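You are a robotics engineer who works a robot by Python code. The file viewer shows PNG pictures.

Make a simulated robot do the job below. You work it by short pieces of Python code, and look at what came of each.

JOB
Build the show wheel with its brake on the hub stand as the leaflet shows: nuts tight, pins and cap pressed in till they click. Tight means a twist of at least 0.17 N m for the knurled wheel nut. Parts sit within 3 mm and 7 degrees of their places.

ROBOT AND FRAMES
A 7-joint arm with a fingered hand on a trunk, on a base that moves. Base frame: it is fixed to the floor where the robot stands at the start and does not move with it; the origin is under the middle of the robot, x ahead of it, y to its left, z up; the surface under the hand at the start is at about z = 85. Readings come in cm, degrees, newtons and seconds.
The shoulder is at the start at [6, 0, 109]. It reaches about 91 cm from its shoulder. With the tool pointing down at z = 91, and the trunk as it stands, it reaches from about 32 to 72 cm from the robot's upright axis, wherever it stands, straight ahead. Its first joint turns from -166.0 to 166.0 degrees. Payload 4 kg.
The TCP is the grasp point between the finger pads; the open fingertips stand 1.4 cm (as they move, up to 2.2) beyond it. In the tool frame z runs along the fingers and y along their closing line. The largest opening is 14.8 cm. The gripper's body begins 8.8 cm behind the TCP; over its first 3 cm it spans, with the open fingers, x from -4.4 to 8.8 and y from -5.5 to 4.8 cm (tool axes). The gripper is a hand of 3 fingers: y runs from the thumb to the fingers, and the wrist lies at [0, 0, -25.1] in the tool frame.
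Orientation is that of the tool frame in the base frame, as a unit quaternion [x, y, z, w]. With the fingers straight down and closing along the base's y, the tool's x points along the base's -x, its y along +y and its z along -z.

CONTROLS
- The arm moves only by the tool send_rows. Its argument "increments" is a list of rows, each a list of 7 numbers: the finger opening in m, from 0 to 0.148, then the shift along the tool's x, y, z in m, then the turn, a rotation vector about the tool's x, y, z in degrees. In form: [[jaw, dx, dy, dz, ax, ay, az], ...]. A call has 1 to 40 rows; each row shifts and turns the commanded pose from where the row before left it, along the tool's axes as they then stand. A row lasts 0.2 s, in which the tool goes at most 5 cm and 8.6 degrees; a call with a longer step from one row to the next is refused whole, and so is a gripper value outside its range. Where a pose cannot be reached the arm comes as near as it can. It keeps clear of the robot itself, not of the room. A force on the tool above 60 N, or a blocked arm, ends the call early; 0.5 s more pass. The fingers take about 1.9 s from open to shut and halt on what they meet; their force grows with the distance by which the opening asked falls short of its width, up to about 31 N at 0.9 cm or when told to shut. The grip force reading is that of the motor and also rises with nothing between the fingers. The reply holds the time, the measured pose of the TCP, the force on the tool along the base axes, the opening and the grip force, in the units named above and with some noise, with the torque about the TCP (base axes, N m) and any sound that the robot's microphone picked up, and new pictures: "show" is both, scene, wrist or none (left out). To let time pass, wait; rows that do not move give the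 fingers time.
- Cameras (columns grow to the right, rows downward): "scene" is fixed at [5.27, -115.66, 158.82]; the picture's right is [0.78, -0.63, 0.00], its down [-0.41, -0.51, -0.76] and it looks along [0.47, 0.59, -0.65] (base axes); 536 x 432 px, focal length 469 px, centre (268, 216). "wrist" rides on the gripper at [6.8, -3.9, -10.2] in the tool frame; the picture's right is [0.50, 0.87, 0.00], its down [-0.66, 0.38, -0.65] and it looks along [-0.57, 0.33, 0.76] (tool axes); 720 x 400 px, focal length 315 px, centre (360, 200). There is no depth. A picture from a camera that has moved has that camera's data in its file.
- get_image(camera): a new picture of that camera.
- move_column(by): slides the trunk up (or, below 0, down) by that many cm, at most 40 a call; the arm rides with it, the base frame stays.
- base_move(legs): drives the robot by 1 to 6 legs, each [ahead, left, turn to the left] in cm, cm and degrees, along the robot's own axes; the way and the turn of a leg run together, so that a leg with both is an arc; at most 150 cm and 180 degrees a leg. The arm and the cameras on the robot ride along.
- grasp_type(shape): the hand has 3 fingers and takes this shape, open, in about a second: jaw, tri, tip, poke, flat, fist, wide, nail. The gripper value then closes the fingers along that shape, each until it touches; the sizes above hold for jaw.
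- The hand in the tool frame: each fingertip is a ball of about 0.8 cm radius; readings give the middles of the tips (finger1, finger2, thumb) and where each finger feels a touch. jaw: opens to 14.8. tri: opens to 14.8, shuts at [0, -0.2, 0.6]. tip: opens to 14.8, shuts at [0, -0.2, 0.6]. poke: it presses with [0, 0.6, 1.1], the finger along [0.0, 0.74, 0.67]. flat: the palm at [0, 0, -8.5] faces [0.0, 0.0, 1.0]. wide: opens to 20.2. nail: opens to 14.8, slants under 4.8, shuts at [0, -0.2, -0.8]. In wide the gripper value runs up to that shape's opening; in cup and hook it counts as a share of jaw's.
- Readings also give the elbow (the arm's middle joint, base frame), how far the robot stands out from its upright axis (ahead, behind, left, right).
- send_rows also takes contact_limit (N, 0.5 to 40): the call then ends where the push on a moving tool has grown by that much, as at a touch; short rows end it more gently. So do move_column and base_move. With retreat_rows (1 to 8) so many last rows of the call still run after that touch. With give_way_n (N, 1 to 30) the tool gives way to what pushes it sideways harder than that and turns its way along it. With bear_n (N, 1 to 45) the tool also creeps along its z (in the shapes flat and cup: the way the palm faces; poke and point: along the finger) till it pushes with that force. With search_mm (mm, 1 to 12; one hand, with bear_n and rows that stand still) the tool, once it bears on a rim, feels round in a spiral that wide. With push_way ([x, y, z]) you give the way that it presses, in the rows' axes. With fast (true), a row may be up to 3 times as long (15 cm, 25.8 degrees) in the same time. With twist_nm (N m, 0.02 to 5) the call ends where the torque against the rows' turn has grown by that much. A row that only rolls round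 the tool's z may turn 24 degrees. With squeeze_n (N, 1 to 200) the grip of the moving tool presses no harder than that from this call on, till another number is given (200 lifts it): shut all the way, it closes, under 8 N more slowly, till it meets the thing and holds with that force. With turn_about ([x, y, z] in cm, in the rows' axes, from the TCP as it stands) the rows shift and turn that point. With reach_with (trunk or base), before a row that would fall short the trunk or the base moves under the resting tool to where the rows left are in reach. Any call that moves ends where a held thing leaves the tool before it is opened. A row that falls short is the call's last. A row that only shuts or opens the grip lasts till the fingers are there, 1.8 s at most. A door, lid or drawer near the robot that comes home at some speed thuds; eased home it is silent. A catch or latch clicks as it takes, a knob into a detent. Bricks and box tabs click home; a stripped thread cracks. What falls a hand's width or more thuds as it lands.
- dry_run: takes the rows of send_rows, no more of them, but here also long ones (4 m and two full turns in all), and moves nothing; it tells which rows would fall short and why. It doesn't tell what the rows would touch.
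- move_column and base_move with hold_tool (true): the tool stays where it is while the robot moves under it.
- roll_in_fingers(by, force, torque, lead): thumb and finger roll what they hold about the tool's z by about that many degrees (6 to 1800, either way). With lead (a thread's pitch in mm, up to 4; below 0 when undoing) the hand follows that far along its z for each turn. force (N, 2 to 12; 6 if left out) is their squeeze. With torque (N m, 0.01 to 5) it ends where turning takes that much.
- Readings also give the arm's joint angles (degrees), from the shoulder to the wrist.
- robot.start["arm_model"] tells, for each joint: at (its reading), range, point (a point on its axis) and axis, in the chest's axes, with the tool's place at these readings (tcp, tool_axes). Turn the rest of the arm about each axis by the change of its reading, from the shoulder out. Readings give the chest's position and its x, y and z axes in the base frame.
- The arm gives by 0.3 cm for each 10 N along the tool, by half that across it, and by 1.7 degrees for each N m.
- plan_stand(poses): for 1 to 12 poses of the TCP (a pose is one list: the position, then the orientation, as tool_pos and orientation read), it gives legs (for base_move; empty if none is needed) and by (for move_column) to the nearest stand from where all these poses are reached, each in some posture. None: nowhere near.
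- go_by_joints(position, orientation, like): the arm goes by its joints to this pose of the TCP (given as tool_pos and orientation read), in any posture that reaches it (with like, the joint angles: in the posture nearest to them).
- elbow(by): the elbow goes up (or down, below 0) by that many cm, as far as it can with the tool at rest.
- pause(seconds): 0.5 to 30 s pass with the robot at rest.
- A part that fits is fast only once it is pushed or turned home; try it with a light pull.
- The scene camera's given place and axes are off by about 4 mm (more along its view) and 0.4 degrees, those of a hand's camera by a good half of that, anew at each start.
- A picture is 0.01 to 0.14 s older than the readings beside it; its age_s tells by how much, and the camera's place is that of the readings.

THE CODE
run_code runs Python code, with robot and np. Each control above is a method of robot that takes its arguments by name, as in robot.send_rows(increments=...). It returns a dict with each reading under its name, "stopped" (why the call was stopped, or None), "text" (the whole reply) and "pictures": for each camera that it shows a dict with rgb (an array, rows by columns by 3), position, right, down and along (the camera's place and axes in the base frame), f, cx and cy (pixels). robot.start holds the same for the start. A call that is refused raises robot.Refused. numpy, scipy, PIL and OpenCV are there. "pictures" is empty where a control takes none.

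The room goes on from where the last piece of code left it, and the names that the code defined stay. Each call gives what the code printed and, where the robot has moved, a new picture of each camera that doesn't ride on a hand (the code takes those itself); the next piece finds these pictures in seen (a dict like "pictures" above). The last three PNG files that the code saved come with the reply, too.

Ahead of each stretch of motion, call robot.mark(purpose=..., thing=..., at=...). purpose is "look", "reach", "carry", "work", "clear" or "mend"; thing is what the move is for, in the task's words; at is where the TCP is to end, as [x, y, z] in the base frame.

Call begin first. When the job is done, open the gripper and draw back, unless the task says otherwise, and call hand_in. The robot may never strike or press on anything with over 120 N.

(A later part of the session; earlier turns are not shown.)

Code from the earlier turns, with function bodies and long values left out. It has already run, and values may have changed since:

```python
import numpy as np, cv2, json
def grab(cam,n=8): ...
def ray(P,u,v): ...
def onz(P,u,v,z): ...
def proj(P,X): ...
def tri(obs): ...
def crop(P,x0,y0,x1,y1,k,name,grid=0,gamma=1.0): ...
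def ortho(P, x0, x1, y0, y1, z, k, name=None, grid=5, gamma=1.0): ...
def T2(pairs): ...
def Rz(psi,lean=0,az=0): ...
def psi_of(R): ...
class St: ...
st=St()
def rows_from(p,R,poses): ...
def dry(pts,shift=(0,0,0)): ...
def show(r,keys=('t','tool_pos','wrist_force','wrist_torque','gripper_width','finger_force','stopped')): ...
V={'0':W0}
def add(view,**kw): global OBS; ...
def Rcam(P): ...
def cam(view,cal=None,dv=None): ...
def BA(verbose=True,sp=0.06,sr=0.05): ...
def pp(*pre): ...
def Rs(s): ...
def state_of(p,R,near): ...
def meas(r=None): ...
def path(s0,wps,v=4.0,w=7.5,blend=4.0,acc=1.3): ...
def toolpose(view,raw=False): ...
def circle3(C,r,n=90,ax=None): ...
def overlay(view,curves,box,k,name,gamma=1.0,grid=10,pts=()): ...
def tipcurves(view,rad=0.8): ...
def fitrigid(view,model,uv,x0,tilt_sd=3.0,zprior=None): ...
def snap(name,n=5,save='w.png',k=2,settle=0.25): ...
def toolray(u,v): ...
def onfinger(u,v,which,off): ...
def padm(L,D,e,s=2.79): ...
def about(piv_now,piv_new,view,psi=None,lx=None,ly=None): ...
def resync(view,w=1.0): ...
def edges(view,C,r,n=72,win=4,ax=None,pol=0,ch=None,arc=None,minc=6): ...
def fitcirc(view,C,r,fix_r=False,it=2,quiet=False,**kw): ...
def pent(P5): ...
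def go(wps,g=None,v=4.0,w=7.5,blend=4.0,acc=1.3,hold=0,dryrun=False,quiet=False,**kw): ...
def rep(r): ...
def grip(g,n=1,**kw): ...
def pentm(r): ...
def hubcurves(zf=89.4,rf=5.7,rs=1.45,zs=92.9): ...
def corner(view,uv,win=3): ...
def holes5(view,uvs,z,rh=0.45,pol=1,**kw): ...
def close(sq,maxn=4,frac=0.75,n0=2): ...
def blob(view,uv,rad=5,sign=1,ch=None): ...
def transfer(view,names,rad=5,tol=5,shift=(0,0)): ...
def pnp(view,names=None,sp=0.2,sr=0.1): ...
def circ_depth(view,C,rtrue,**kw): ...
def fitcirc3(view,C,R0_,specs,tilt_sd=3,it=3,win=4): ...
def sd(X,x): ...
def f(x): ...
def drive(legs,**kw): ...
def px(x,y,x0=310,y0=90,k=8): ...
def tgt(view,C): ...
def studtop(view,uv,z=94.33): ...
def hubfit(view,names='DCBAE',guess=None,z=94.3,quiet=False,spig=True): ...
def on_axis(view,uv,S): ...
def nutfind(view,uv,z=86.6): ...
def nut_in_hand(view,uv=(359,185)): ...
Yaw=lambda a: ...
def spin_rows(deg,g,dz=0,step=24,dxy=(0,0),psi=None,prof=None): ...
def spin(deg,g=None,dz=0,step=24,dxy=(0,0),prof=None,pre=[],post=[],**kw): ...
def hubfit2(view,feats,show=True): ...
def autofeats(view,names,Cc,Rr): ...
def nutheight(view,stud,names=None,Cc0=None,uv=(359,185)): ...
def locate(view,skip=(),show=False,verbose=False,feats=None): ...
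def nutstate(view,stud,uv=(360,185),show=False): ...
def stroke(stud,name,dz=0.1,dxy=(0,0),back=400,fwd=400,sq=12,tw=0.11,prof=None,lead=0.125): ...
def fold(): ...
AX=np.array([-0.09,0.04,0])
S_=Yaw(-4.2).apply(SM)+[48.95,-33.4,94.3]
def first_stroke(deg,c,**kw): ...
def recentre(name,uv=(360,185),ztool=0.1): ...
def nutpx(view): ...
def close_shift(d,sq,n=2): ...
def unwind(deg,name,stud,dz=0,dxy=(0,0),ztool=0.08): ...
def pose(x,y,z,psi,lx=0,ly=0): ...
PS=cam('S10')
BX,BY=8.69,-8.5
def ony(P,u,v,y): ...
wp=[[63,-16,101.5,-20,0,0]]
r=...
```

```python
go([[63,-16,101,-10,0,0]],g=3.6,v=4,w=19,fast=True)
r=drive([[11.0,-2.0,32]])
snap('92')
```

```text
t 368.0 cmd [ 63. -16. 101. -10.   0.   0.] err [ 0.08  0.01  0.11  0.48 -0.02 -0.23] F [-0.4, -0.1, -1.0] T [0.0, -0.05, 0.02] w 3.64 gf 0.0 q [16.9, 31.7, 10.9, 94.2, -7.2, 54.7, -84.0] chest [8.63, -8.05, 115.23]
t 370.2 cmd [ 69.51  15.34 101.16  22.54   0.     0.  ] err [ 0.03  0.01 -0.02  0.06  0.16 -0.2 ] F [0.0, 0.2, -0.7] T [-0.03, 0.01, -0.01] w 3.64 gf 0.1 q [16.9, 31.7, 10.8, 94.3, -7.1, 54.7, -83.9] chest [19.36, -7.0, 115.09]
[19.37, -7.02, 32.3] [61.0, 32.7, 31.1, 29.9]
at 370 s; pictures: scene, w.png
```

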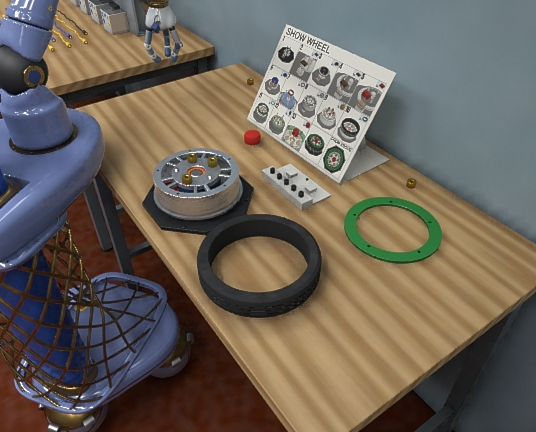

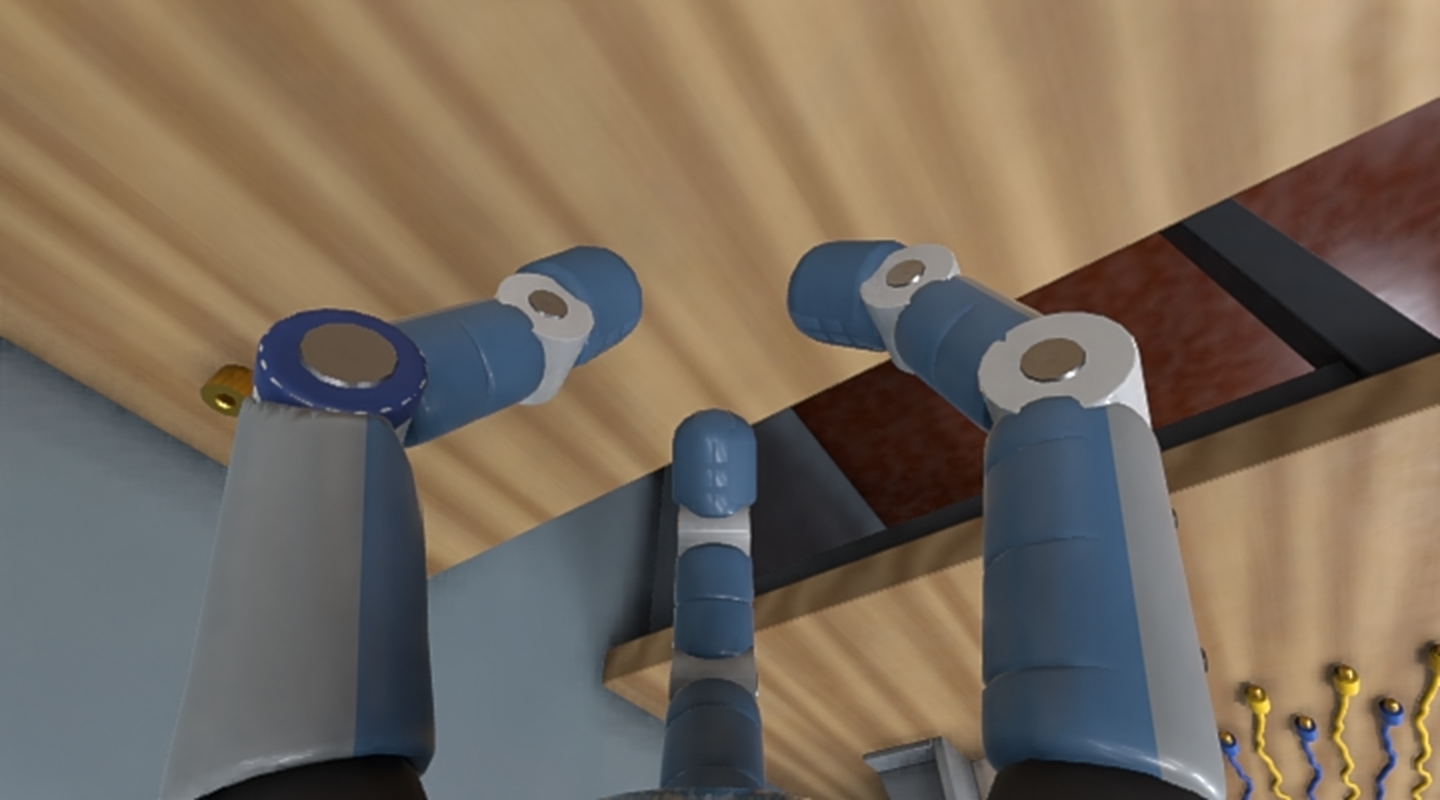

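```python
V['S11']=grab('scene',6); PS=cam('S11'); crop(V['S11'],0,90,220,432,4,'c.png',grid=20,gamma=0.7)
for uv in [(60,228),(68,245),(78,265),(88,280)]:
    print(uv,[np.round(ony(PS,*uv,y),1).tolist() for y in (-10,-16,-22,-28)])
P=cam('92'); print(onz(P,112.5,199.5,86.7), nutfind('92',(112.5,199.5),86.7))
print([np.round(onz(P,*uv,85.2),1).tolist() for uv in [(0,168),(110,232),(216,289)]])
```

```text
(60, 228) [[19.4, -10.0, 75.4], [18.6, -16.0, 80.1], [17.8, -22.0, 84.8], [17.0, -28.0, 89.5]]
(68, 245) [[19.7, -10.0, 68.9], [18.9, -16.0, 74.0], [18.1, -22.0, 79.1], [17.2, -28.0, 84.2]]
(78, 265) [[20.3, -10.0, 60.6], [19.4, -16.0, 66.2], [18.6, -22.0, 71.7], [17.7, -28.0, 77.3]]
(88, 280) [[21.3, -10.0, 53.4], [20.4, -16.0, 59.4], [19.5, -22.0, 65.3], [18.6, -28.0, 71.3]]
nut [99.093 10.605 85.947] [99.1   10.587 85.951] on plane [98.068 10.559 86.7  ]
[97.977 10.489 86.7  ] [99.096 10.596 85.949]
[[104.8, 1.6, 85.2], [105.6, 12.9, 85.2], [105.6, 28.1, 85.2]]
at 370 s; pictures: c.png
```

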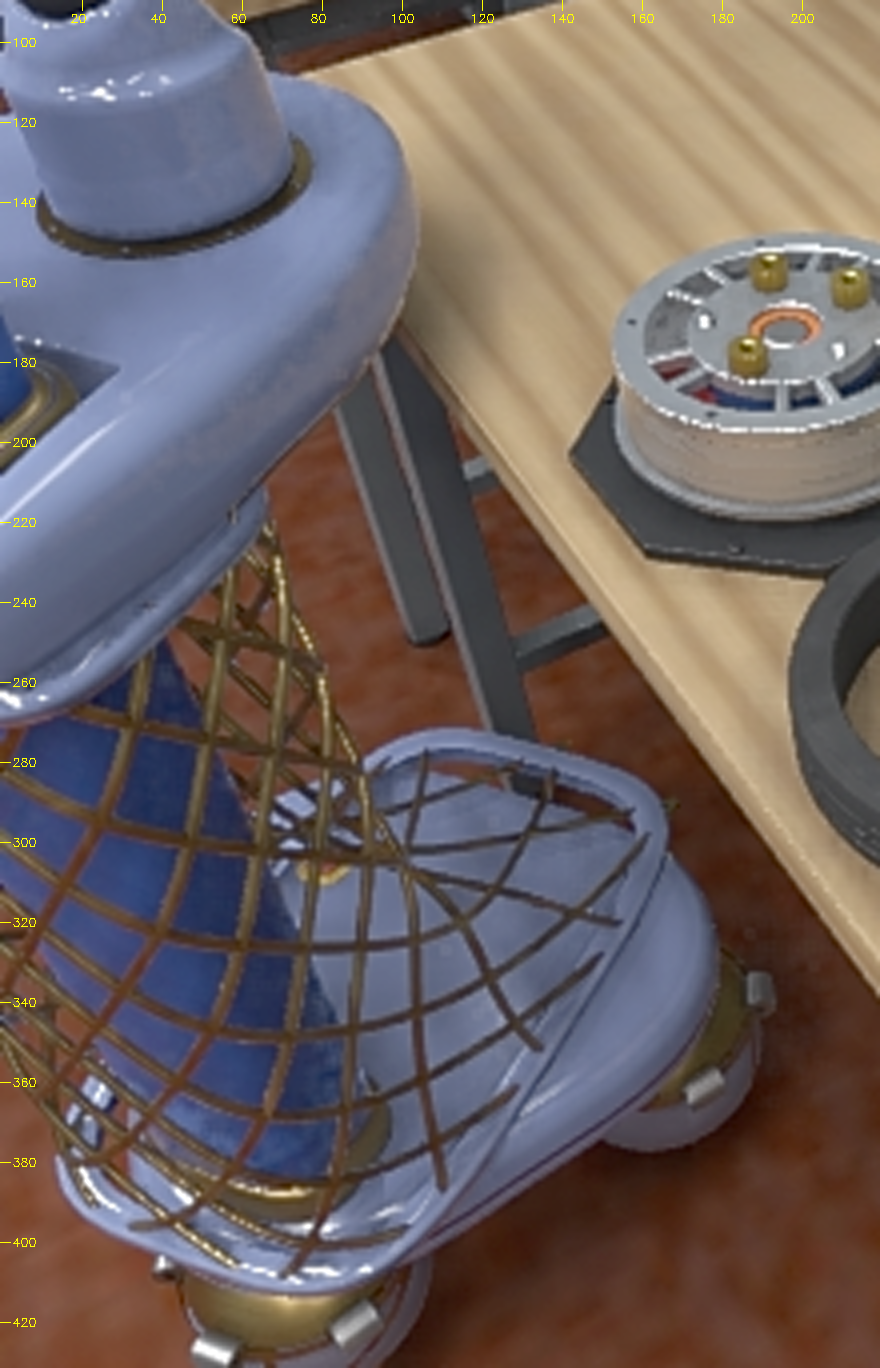

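```python
r=drive([[9.25,-5.0,0]])
if not r['stopped']:
    wp=[[97.6,10.3,95,25,0,0],[97.8,10.4,90.4]]
    go(wp,v=4,blend=3.5,dryrun=True)
```

```text
t 371.9 cmd [ 79.8   16.16 101.18  22.6    0.     0.  ] err [-0.07  0.05 -0.    0.    0.27 -0.18] F [0.0, 0.2, 0.7] T [0.0, -0.03, -0.01] w 3.64 gf 0.1 q [16.9, 31.7, 10.8, 94.3, -7.1, 54.7, -83.9] chest [29.83, -6.39, 115.17]
[29.51, -6.2, 32.3] [61.0, 33.6, 31.9, 32.7]
9 every row is in reach
fingertips at the last pose, as now bent (base frame): [[95.3, 10.7, 89.8], [99.4, 12.6, 89.8], [99.0, 8.1, 89.8]]
at 372 s; pictures: scene
```

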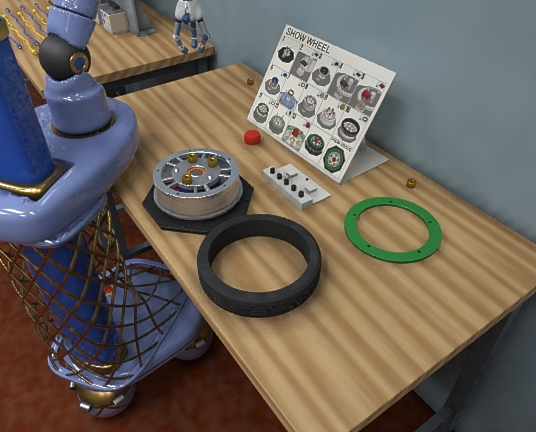

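```python
go([[97.6,10.3,95,25,0,0],[98.3,10.6,86.5]],v=4,blend=3.5,dryrun=True)
fold()
go([[97.6,10.3,95,25,0,0],[97.8,10.4,90.5]],v=4,blend=3.5)
snap('93')
```

```text
9 every row is in reach
fingertips at the last pose, as now bent (base frame): [[95.8, 10.8, 85.9], [99.9, 12.8, 85.9], [99.5, 8.3, 85.9]]
t 374.2 cmd [97.8 10.4 90.5 25.   0.   0. ] err [ 0.11  0.1  -0.35 -0.18 -0.34 -0.07] F [0.2, -0.2, -0.1] T [0.04, 0.01, 0.0] w 3.64 gf 0.0 q [23.1, 71.1, 9.4, 38.9, -9.4, 70.8, -99.5] chest [29.85, -6.38, 115.17]
at 374 s; pictures: scene, w.png
```

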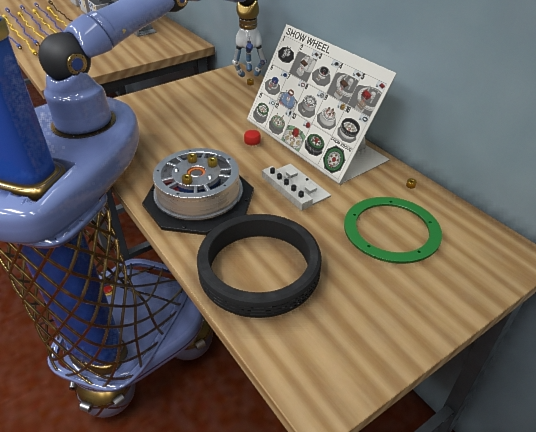

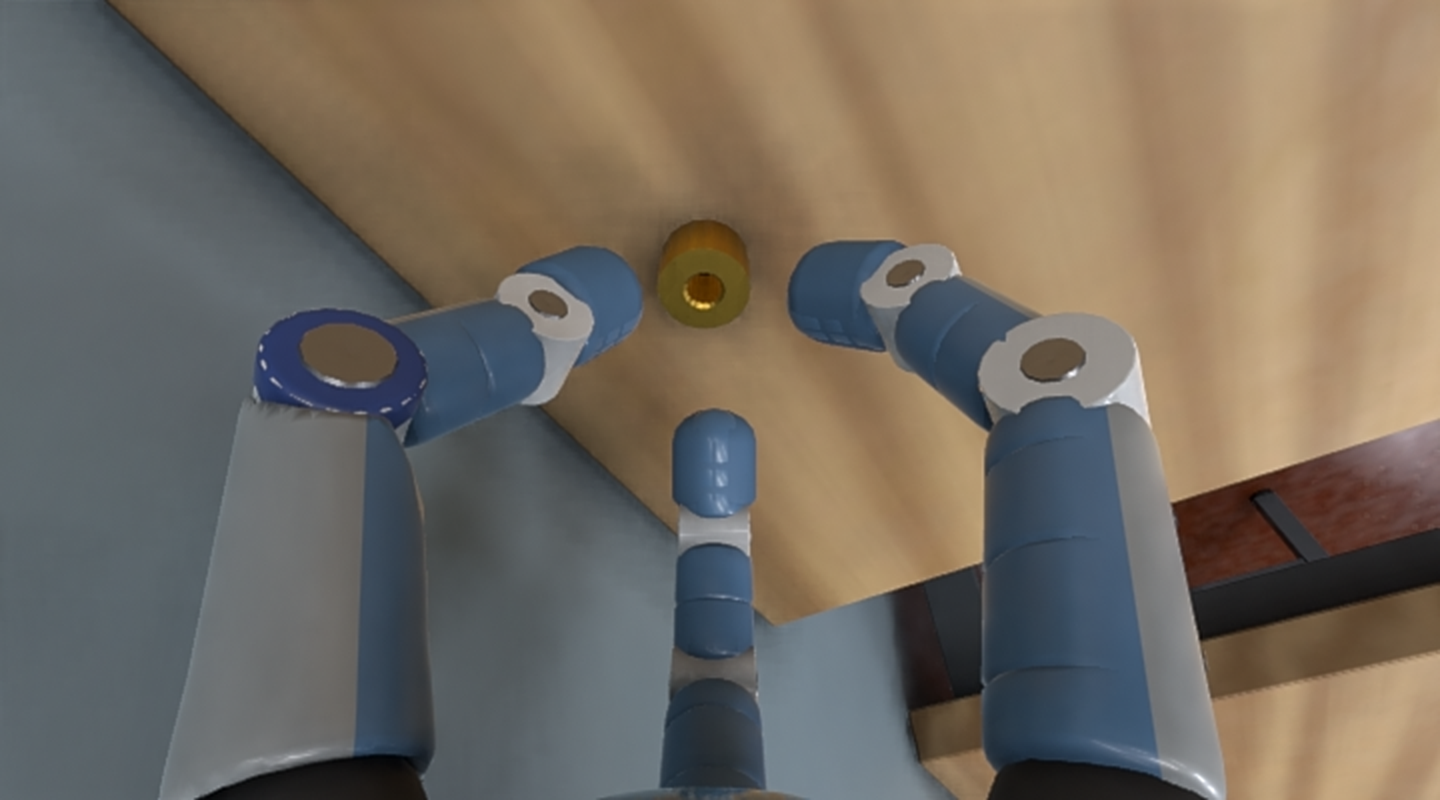

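```python
C=nutfind('93',(352,144.5)); p,R=toolpose('93'); T=st.s[:3]+(C-R.apply(AX)-p); print(T)
go([[T[0],T[1],T[2]+1.9],[T[0],T[1],T[2]+0.3]],v=2.0,acc=1.0,blend=0.8)
snap('94',save=None); Cn=nut_in_hand('94',nutpx('94')); p,R=toolpose('94'); d=Cn-R.apply(AX+[0,0,0.12])-p; print(d)
d[2]=np.clip(d[2],-0.2,0.2)
r=close_shift(d if np.linalg.norm(d)>0.1 else d*0,12,n=3)
snap('95'); nut_in_hand('95',nutpx('95'))
```

```text
nut [98.071 10.631 86.643] [98.039 10.585 86.703] on plane [98.086 10.652 86.6  ]
[98.108 10.445 86.894]
t 375.1 cmd [98.11 10.44 87.19 25.    0.    0.  ] err [ 0.11  0.02 -0.3  -0.18 -0.34 -0.07] F [0.3, -0.1, -0.2] T [-0.01, -0.02, -0.01] w 3.64 gf 0.1 q [23.0, 75.5, 9.3, 35.7, -9.6, 69.6, -99.8] chest [29.84, -6.39, 115.17]
nut in tool [-0.089  0.153  0.393]
[-0.05   0.103 -0.273]
closed t 376.2 [98.11, 10.58, 86.93] F [0.8, -0.2, 0.3] T [0.01, 0.02, 0.02] gf 8.2 tips r [1.74 1.84 1.65]
nut in tool [-0.213  0.086  0.374]
at 376 s; pictures: scene, w.png
```

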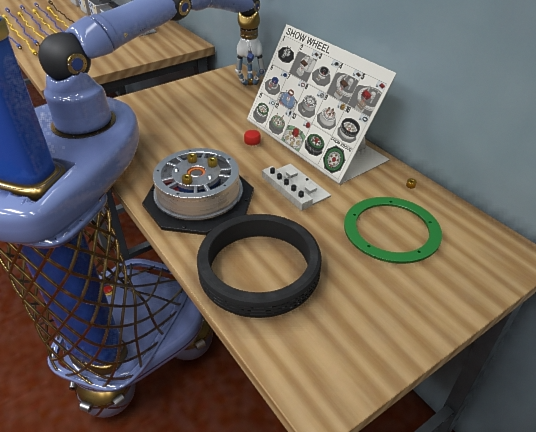

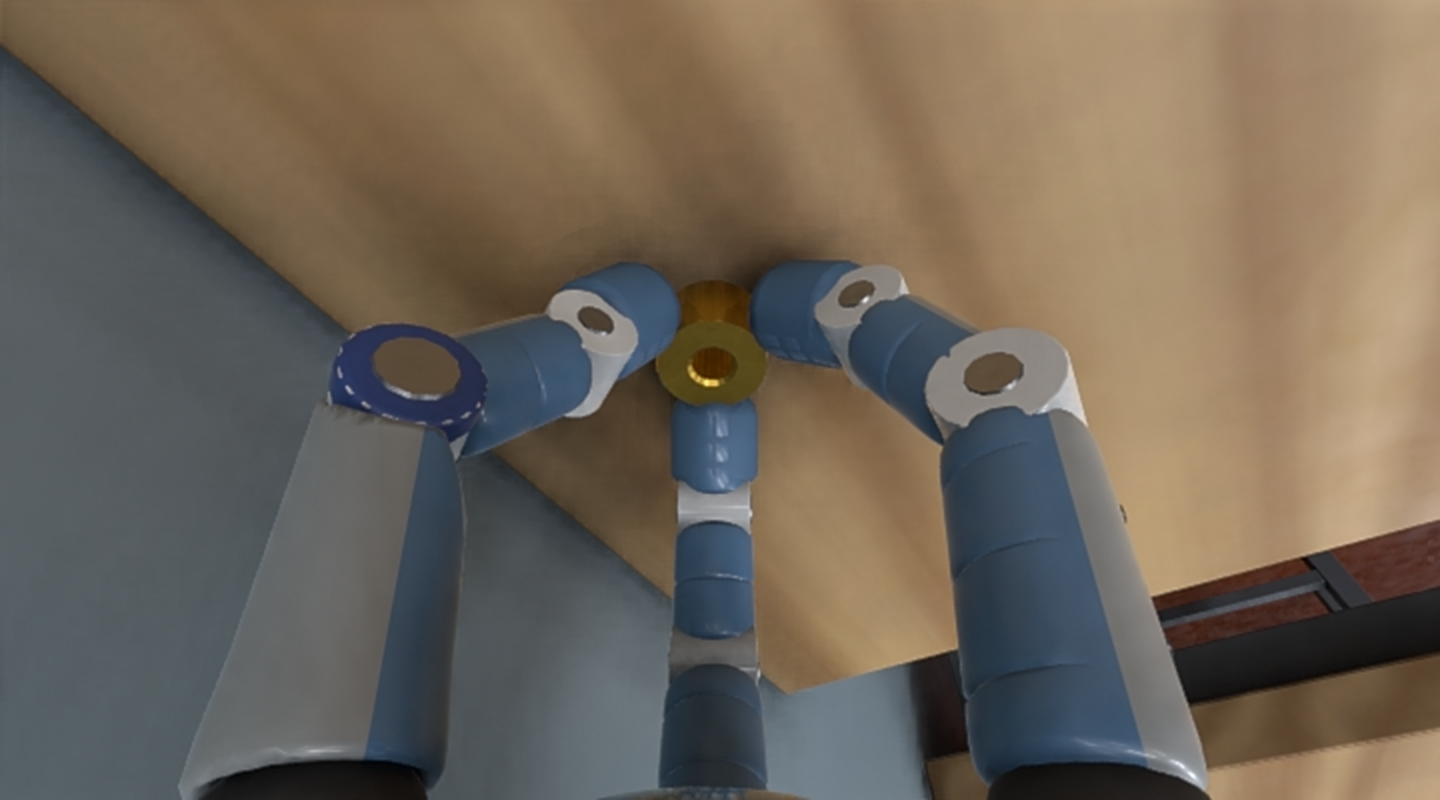

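```python
robot.mark(purpose='carry',thing='wheel nut 4',at=[S_[4,0],S_[4,1],95.3])
wp=[[97,10.4,93],[76,3,100],[62,-20,100],[S_[4,0],S_[4,1],98.7,22]]
go(wp,v=4.6,w=8,blend=[3,9,9],dryrun=True)
go(wp,v=4.6,w=8,blend=[3,9,9])
print(st.last["joints allow a turn about the tool's z of"])
snap('96'); S,Cn,X=nutstate('96','E',uv=nutpx('96'),show=True)
```

```text
20 every row is in reach
fingertips at the last pose, as now bent (base frame): [[48.5, -37.6, 98.1], [51.4, -36.5, 98.0], [50.9, -39.5, 98.0]]
t 380.7 cmd [ 50.05 -37.87  98.7   22.     0.     0.  ] err [ 0.18  0.08  0.11 -0.1  -0.25  0.07] F [-0.8, 0.5, -0.6] T [0.02, -0.01, 0.01] w 1.85 gf 8.0 q [108.8, 19.0, 12.1, 120.7, -6.2, 41.1, -172.2] chest [29.81, -6.4, 115.22]
    {'touch': [[0.72, 0.7, 0.58], [-1.24, 0.59, 0.58], [-0.04, -1.16, 0.59]]}
[360.0, -30.0]
hub [ 48.977 -33.405  94.43   -4.25   -0.061  -0.118] sd [0.029 0.021 0.05 ] {'hD': 0.2, 'hC': 0.5, 'hE': 0.1, 'nC': 1.1}
stud-nut [-0.39 -0.04 -4.16] height on axis 4.51 nut in tool [-0.36  0.09  0.26] on axis [-0.12 -0.05 -0.08]
at 381 s; pictures: scene, w.png, c.png
```

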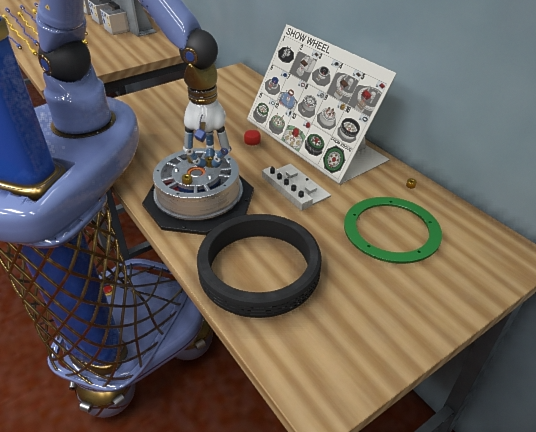

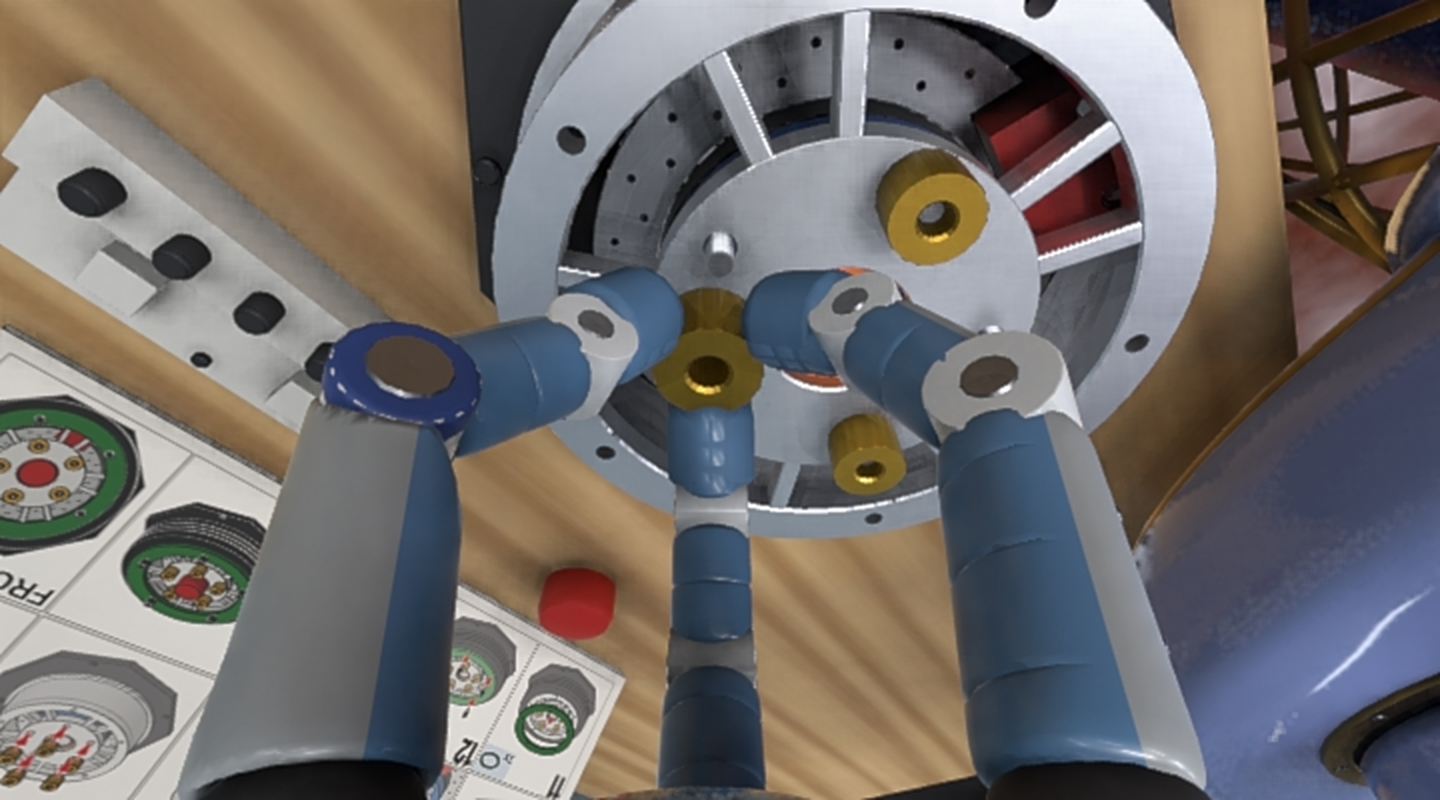

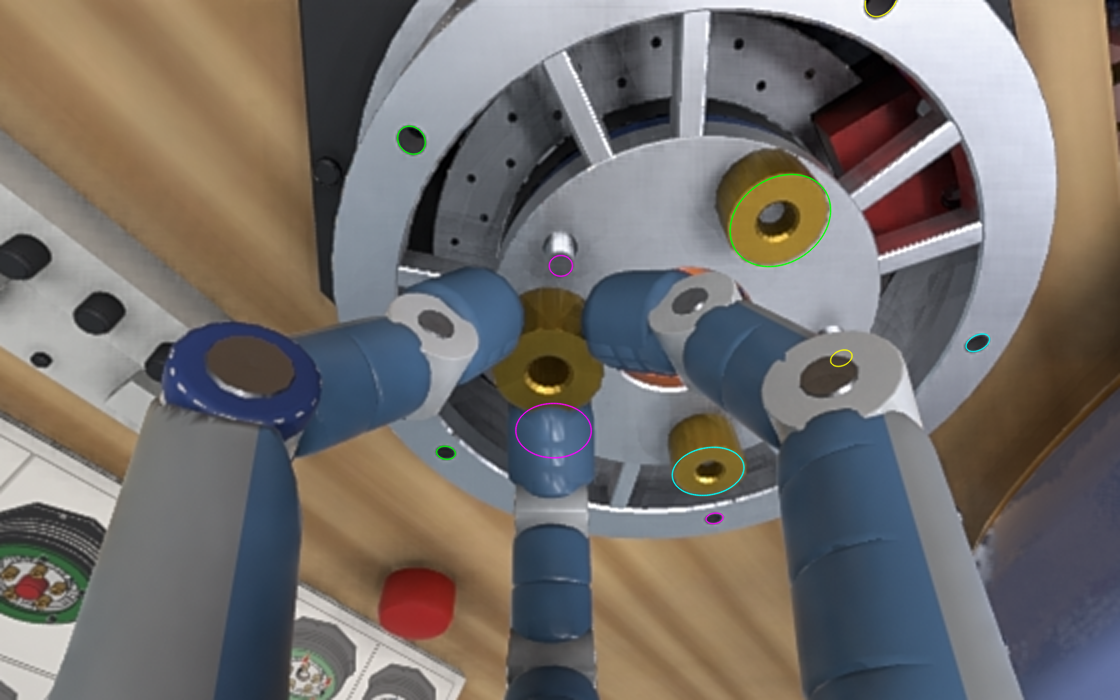

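```python
overlay('96',[circle3(Cn,1.165),circle3(Cn-[0,0,1.57],1.165)],(300,115,410,225),8,'d.png')
d=S-Cn; x,y,z=st.s[0]+d[0],st.s[1]+d[1],st.s[2]+d[2]
go([[x,y,z+2.7],[x,y,z+1.95]],v=1.2,acc=0.7,blend=0.5)
snap('97',save=None); S,Cn,X=nutstate('97','E',uv=nutpx('97'),show=True)
```

```text
t 381.6 cmd [ 49.65 -37.9   96.49  22.     0.     0.  ] err [ 0.1  -0.05 -0.09 -0.1  -0.25  0.07] F [0.1, -0.3, -0.7] T [0.05, -0.03, -0.04] w 1.86 gf 8.3 q [113.4, 22.1, 16.8, 121.7, -10.6, 37.7, -168.9] chest [29.8, -6.43, 115.16]
    {'touch': [[0.64, 0.67, 0.67], [-1.13, 0.67, 0.61], [-0.09, -1.04, 0.63]]}
hub [ 49.135 -33.453  94.436  -4.348   0.029  -0.051] sd [0.01  0.013 0.017] {'hD': 0.2, 'hC': 0.2, 'hB': 0.2, 'hA': 0.1, 'hE': 0.1, 'nC': 1.5}
stud-nut [ 0.09  0.12 -1.89] height on axis 1.71 nut in tool [-0.34  0.1   0.27] on axis [-0.47  0.17  0.46]
at 382 s; pictures: scene, d.png, c.png
```

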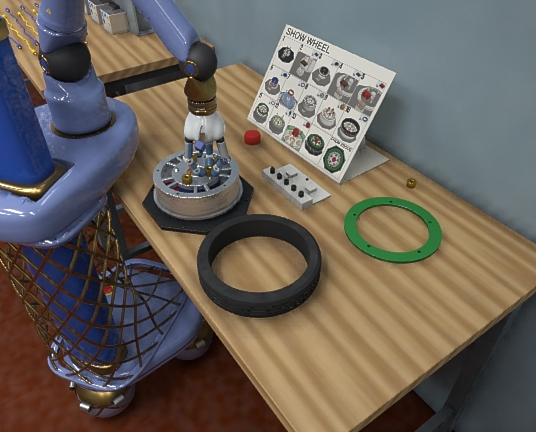

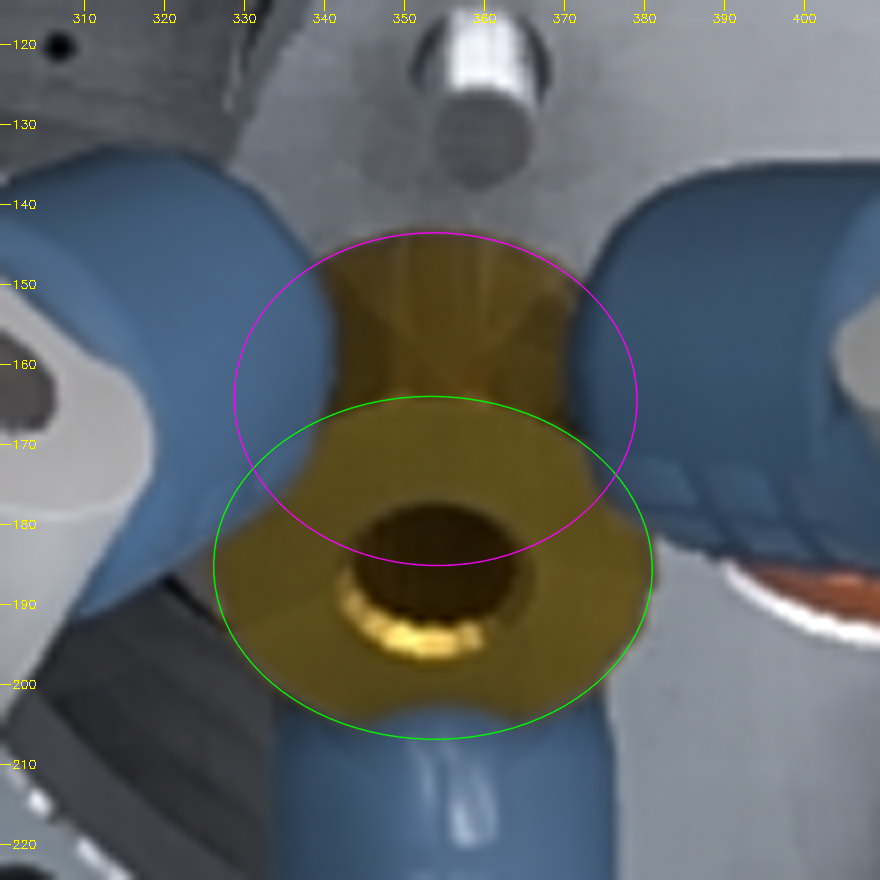

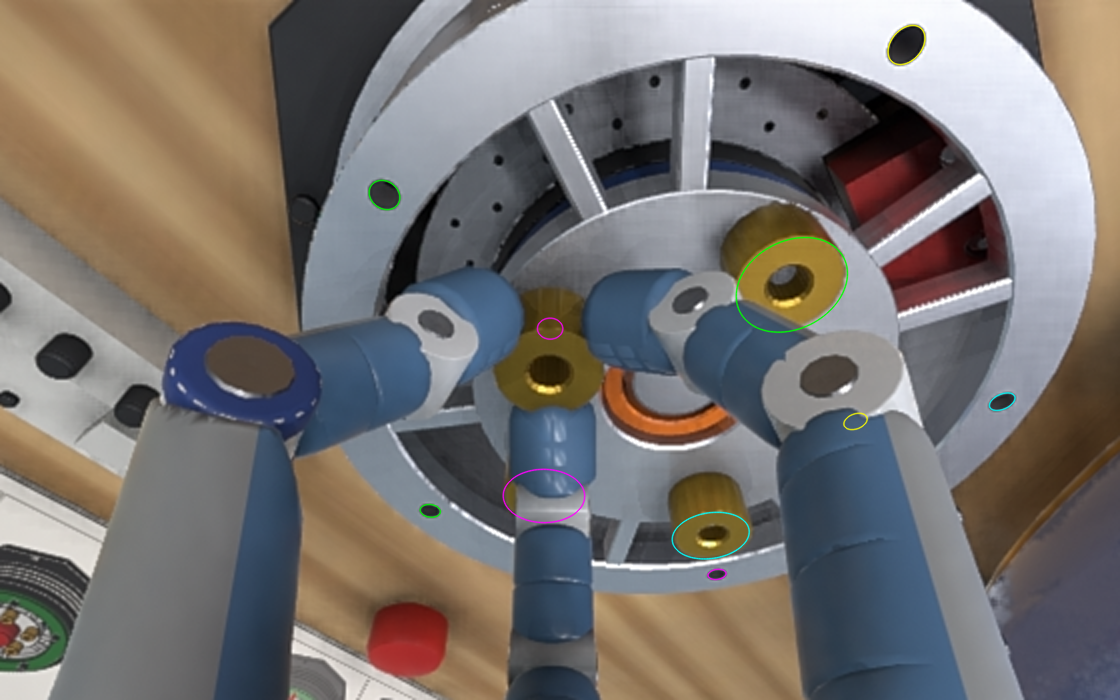

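```python
d=S-Cn; x,y,z=st.s[0]+d[0],st.s[1]+d[1],st.s[2]+d[2]
r=go([[x,y,z+1.75],[x,y,z+1.1]],v=0.3,acc=0.3,blend=0.05,contact_limit=6)
snap('98',save=None); S,Cn,X=nutstate('98','E',uv=nutpx('98'))
p,R=toolpose('98'); c=R.inv().apply(Cn-p)-AX; print(c)
if not r['stopped'] and Cn[2]-S[2]<1.35:
    robot.mark(purpose='work',thing='wheel nut 4',at=[S[0],S[1],95.0])
    r=first_stroke(390,c,bear_n=3,twist_nm=0.12)
    snap('99'); S,Cn,X=nutstate('99','E',uv=nutpx('99'))
```

```text
t 382.7 cmd [ 49.74 -37.78  95.69  22.     0.     0.  ] err [ 0.23 -0.03  0.07 -0.1  -0.25  0.07] F [1.4, -0.3, -0.1] T [0.03, 0.0, -0.04] w 1.86 gf 8.2 q [117.3, 23.6, 21.6, 122.2, -14.6, 36.8, -165.1] chest [29.71, -6.48, 115.21]
    {'touch': [[0.79, 0.64, 0.57], [-1.26, 0.57, 0.52], [-0.09, -1.05, 0.39]]}
hub [ 48.975 -33.267  94.288  -4.328  -0.009  -0.067] sd [0.01  0.012 0.015] {'hD': 0.2, 'hC': 0.1, 'hB': 0.2, 'hA': 0.1, 'hE': 0.1, 'nC': 1.3}
stud-nut [-0.06 -0.01 -1.07] height on axis 1.13 nut in tool [-0.33  0.08  0.25] on axis [-0.29  0.06  0.19]
[-0.24   0.039  0.251]
t 386.7 turned 390 [50.0, -37.91, 95.52] F [-0.9, 1.3, 2.7] T [0.04, 0.0, 0.03] tips r [1.49 1.91 1.58] [44.0, 45.4, -69.7, 122.6, 55.7, 54.1, 163.5] None [20.0, -360.0] []
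hub [ 48.899 -33.212  94.195  -4.66    0.118   0.06 ] sd [0.037 0.082 0.082] {'hB': 0.4, 'sB': 0.4}
stud-nut [-0.13  0.02 -1.05] height on axis 1.20 nut in tool [-0.35  0.11  0.23] on axis [-0.25  0.05  0.08]
at 387 s; pictures: scene, w.png
```

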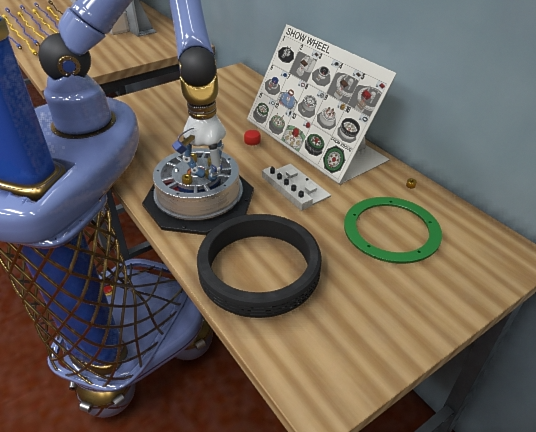

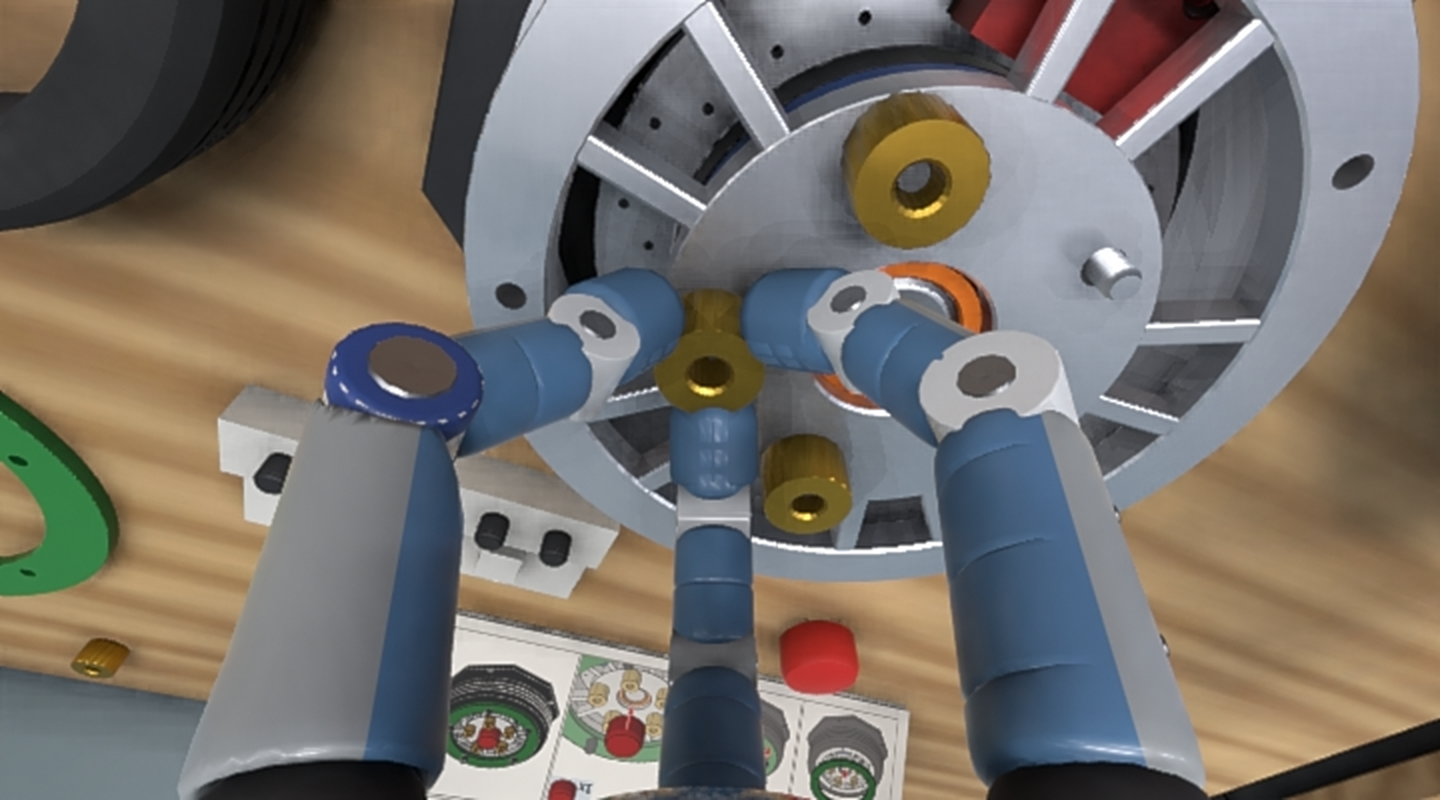

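```python
p,R=toolpose('99'); d0=R.apply([-0.25,0.06,0]); print(d0)
d=unwind(390,'100','E',dz=0.1,dxy=(d0[0]*0.8,d0[1]*0.8)); crop(V['100'],290,110,430,230,7,'c.png',grid=10)
```

```text
[0.256 0.025 0.   ]
t 391.8 turned -390 psi 22 pos [49.99, -37.79, 95.16] F [1.2, -0.2, -0.1] T [0.01, -0.01, -0.02] w 2.93 gf 0.0 tips r [2.31 2.17 2.25] q [116.7, 24.2, 21.3, 122.5, -15.1, 35.7, -164.6]  ["joints allow a turn about the tool's z of: [360.0, -40.0]"]
nut in tool [-0.097  0.077 -0.088]
hub [ 49.011 -33.408  94.253  -4.445  -0.073  -0.007] sd [0.01  0.011 0.015] {'hD': 0.2, 'hC': 0.2, 'hB': 0.2, 'hA': 0.1, 'hE': 0.1, 'nC': 1.6}
stud-nut [-0.04 -0.   -0.97] height on axis 1.01 nut in tool [-0.1   0.08 -0.09] on axis [-0.07  0.06 -0.12]
shift [-0.007  0.037  0.168]
at 392 s; pictures: scene, c.png
```

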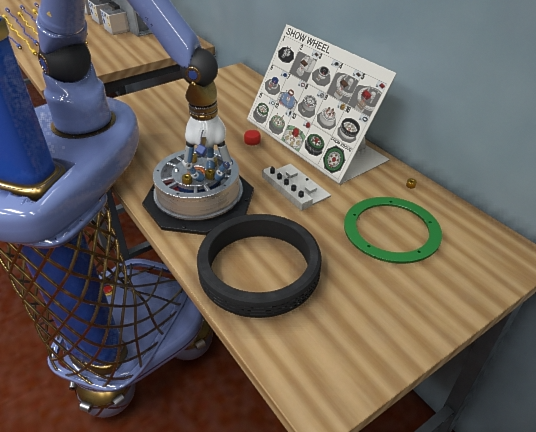

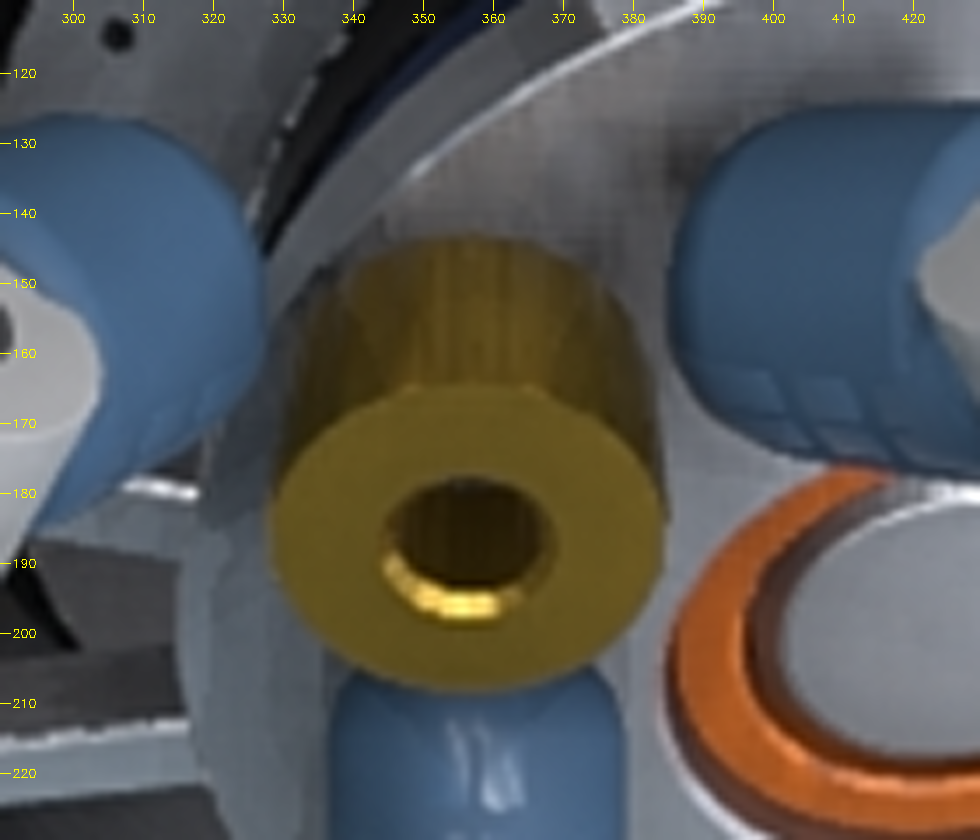

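```python
close_shift(np.zeros(3),11,n=1)
r=spin(395,g=0,dz=0.05,twist_nm=0.11)
if not r['stopped']:
    d=unwind(395,'101','E')
    close_shift(d*(np.abs(d)>0.08),11,n=1)
    r=spin(395,g=0,dz=0.12,twist_nm=0.11)
    if not r['stopped']:
        d=unwind(395,'102','E'); crop(V['102'],290,110,430,230,7,'c.png',grid=10)
```

```text
closed t 392.9 [50.21, -37.77, 95.15] F [-0.4, 1.6, 0.2] T [0.02, 0.02, 0.01] gf 7.9 tips r [1.76 1.79 1.67]
t 396.9 turned 395 psi -373 pos [50.22, -37.72, 95.12] F [-0.1, 3.7, -0.2] T [0.01, 0.02, 0.01] w 1.9 gf 11.1 tips r [1.62 1.66 1.67] q [44.2, 46.0, -69.1, 122.5, 56.5, 53.9, 168.6]  ["joints allow a turn about the tool's z of: [10.0, -360.0]"]
t 402.0 turned -395 psi 22 pos [50.04, -37.66, 95.13] F [-0.7, 0.0, -0.2] T [0.01, -0.01, -0.01] w 2.94 gf 0.0 tips r [2.26 2.17 2.31] q [118.0, 24.6, 22.9, 122.5, -16.5, 36.1, -163.3]  ["joints allow a turn about the tool's z of: [360.0, -40.0]"]
nut in tool [-0.06  -0.062 -0.057]
hub [ 49.04  -33.34   94.337  -4.412   0.072   0.036] sd [0.01  0.011 0.015] {'hD': 0.2, 'hC': 0.2, 'hB': 0.2, 'hA': 0.1, 'hE': 0.1, 'nC': 1.6}
stud-nut [-0.02  0.02 -0.86] height on axis 0.86 nut in tool [-0.06 -0.06 -0.06] on axis [-0.06 -0.06 -0.06]
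shift [ 0.012 -0.107  0.136]
closed t 402.6 [50.1, -37.69, 95.26] F [1.4, -0.2, 1.0] T [0.03, 0.01, 0.01] gf 0.1 tips r [1.92 1.82 1.97]
t 406.6 turned 395 psi -373 pos [49.99, -37.61, 95.23] F [-2.1, -0.5, -0.1] T [0.01, 0.02, 0.03] w 1.93 gf 10.8 tips r [1.5  1.82 1.67] q [44.3, 45.5, -68.9, 122.6, 55.7, 53.6, 169.2]  ["joints allow a turn about the tool's z of: [10.0, -360.0]"]
t 411.5 turned -395 psi 22 pos [50.22, -37.82, 95.17] F [0.0, -0.1, -0.3] T [0.01, 0.01, 0.0] w 2.81 gf 0.1 tips r [2.23 2.23 2.19] q [118.1, 24.7, 23.0, 122.3, -16.7, 35.8, -163.0]  ["joints allow a turn about the tool's z of: [360.0, -40.0]"]
nut in tool [-0.093  0.17   0.093]
hub [ 49.178 -33.401  94.405  -3.424   1.649   2.496] sd [0.018 0.018 0.079] {'hB': 1.5, 'hA': 0.4, 'hE': 0.4, 'nC': 2.3}
stud-nut [ 0.08  0.02 -0.82] height on axis 0.74 nut in tool [-0.09  0.17  0.09] on axis [-0.15  0.2   0.17]
shift [-0.046  0.122 -0.013]
at 412 s; pictures: scene, c.png
```

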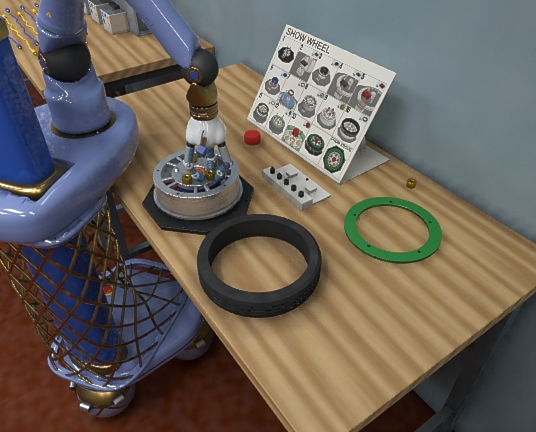

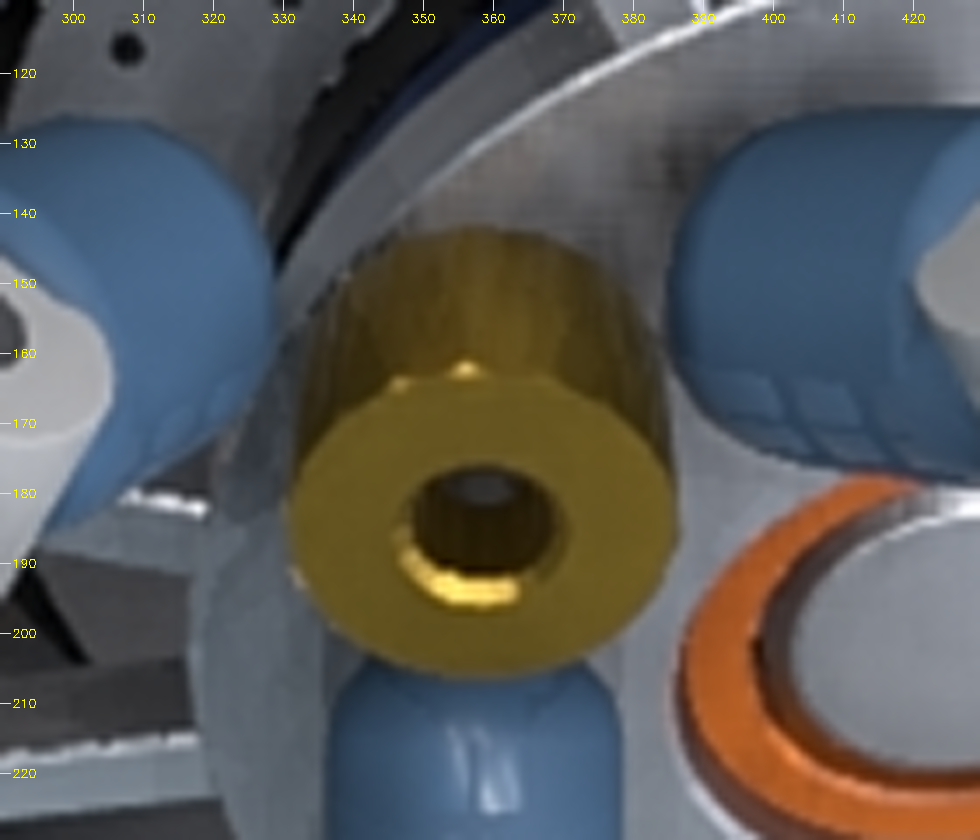

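```python
close_shift(np.array([-0.03,0.08,0.0]),15)
r=spin(402,g=0,dz=0.12,prof=[12]+[24]*9+[20,16,14,12]+[10]*8+[8]*4,twist_nm=0.22)
print(r['text']); snap('103'); nut_in_hand('103',nutpx('103'))
```

```text
closed t 413.0 [50.22, -37.76, 95.22] F [0.3, 0.0, 0.3] T [0.0, 0.02, 0.03] gf 12.0 tips r [1.71 1.7  1.57]
t 418.9 turned 389 psi -367 pos [50.16, -37.74, 94.99] F [0.8, 0.6, 0.5] T [-0.04, 0.01, 0.2] w 1.78 gf 15.4 tips r [1.61 1.4  1.47] q [45.1, 43.8, -66.7, 122.6, 54.1, 51.5, 164.4] stopped in row 25: the torque grew by the amount asked; the commanded pose is now the measured one ["joints allow a turn about the tool's z of: [20.0, -360.0]"]
t: 418.9
tool_pos: [50.16, -37.74, 94.99]
orientation: [0.06, 0.998, -0.002, -0.002]
wrist_force: [0.8, 0.6, 0.5]
wrist_torque: [-0.04, 0.01, 0.2]
gripper_width: 1.78
finger_force: 15.4
shape: tip
fingertips: [[1.43, 0.75, 0.55], [-1.07, 0.9, 0.44], [0.01, -1.47, 0.45]]
touch: [[1.02, 0.47, 0.51], [-0.92, 0.67, 0.41], [0.11, -1.25, 0.56]]
joint angles: [45.1, 43.8, -66.7, 122.6, 54.1, 51.5, 164.4]
elbow: [57.9, -11.74, 138.36]
joints allow a turn about the tool's z of: [20.0, -360.0]
trunk travel left (down, up): [-58.7, 0.3]
robot x, y, heading: [29.48, -6.2, 32.3]
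stands out: [28.5, 33.6, 31.9, 42.9]
chest position: [29.81, -6.42, 115.13]
chest axes: [[0.8448, 0.535, -0.0001], [-0.535, 0.8448, 0.0001], [0.0001, 0.0, 1.0]]
stopped in row 25: the torque grew by the amount asked; the commanded pose is now the measured one
nut in tool [-0.116  0.062  0.276]
at 419 s; pictures: scene, w.png
```

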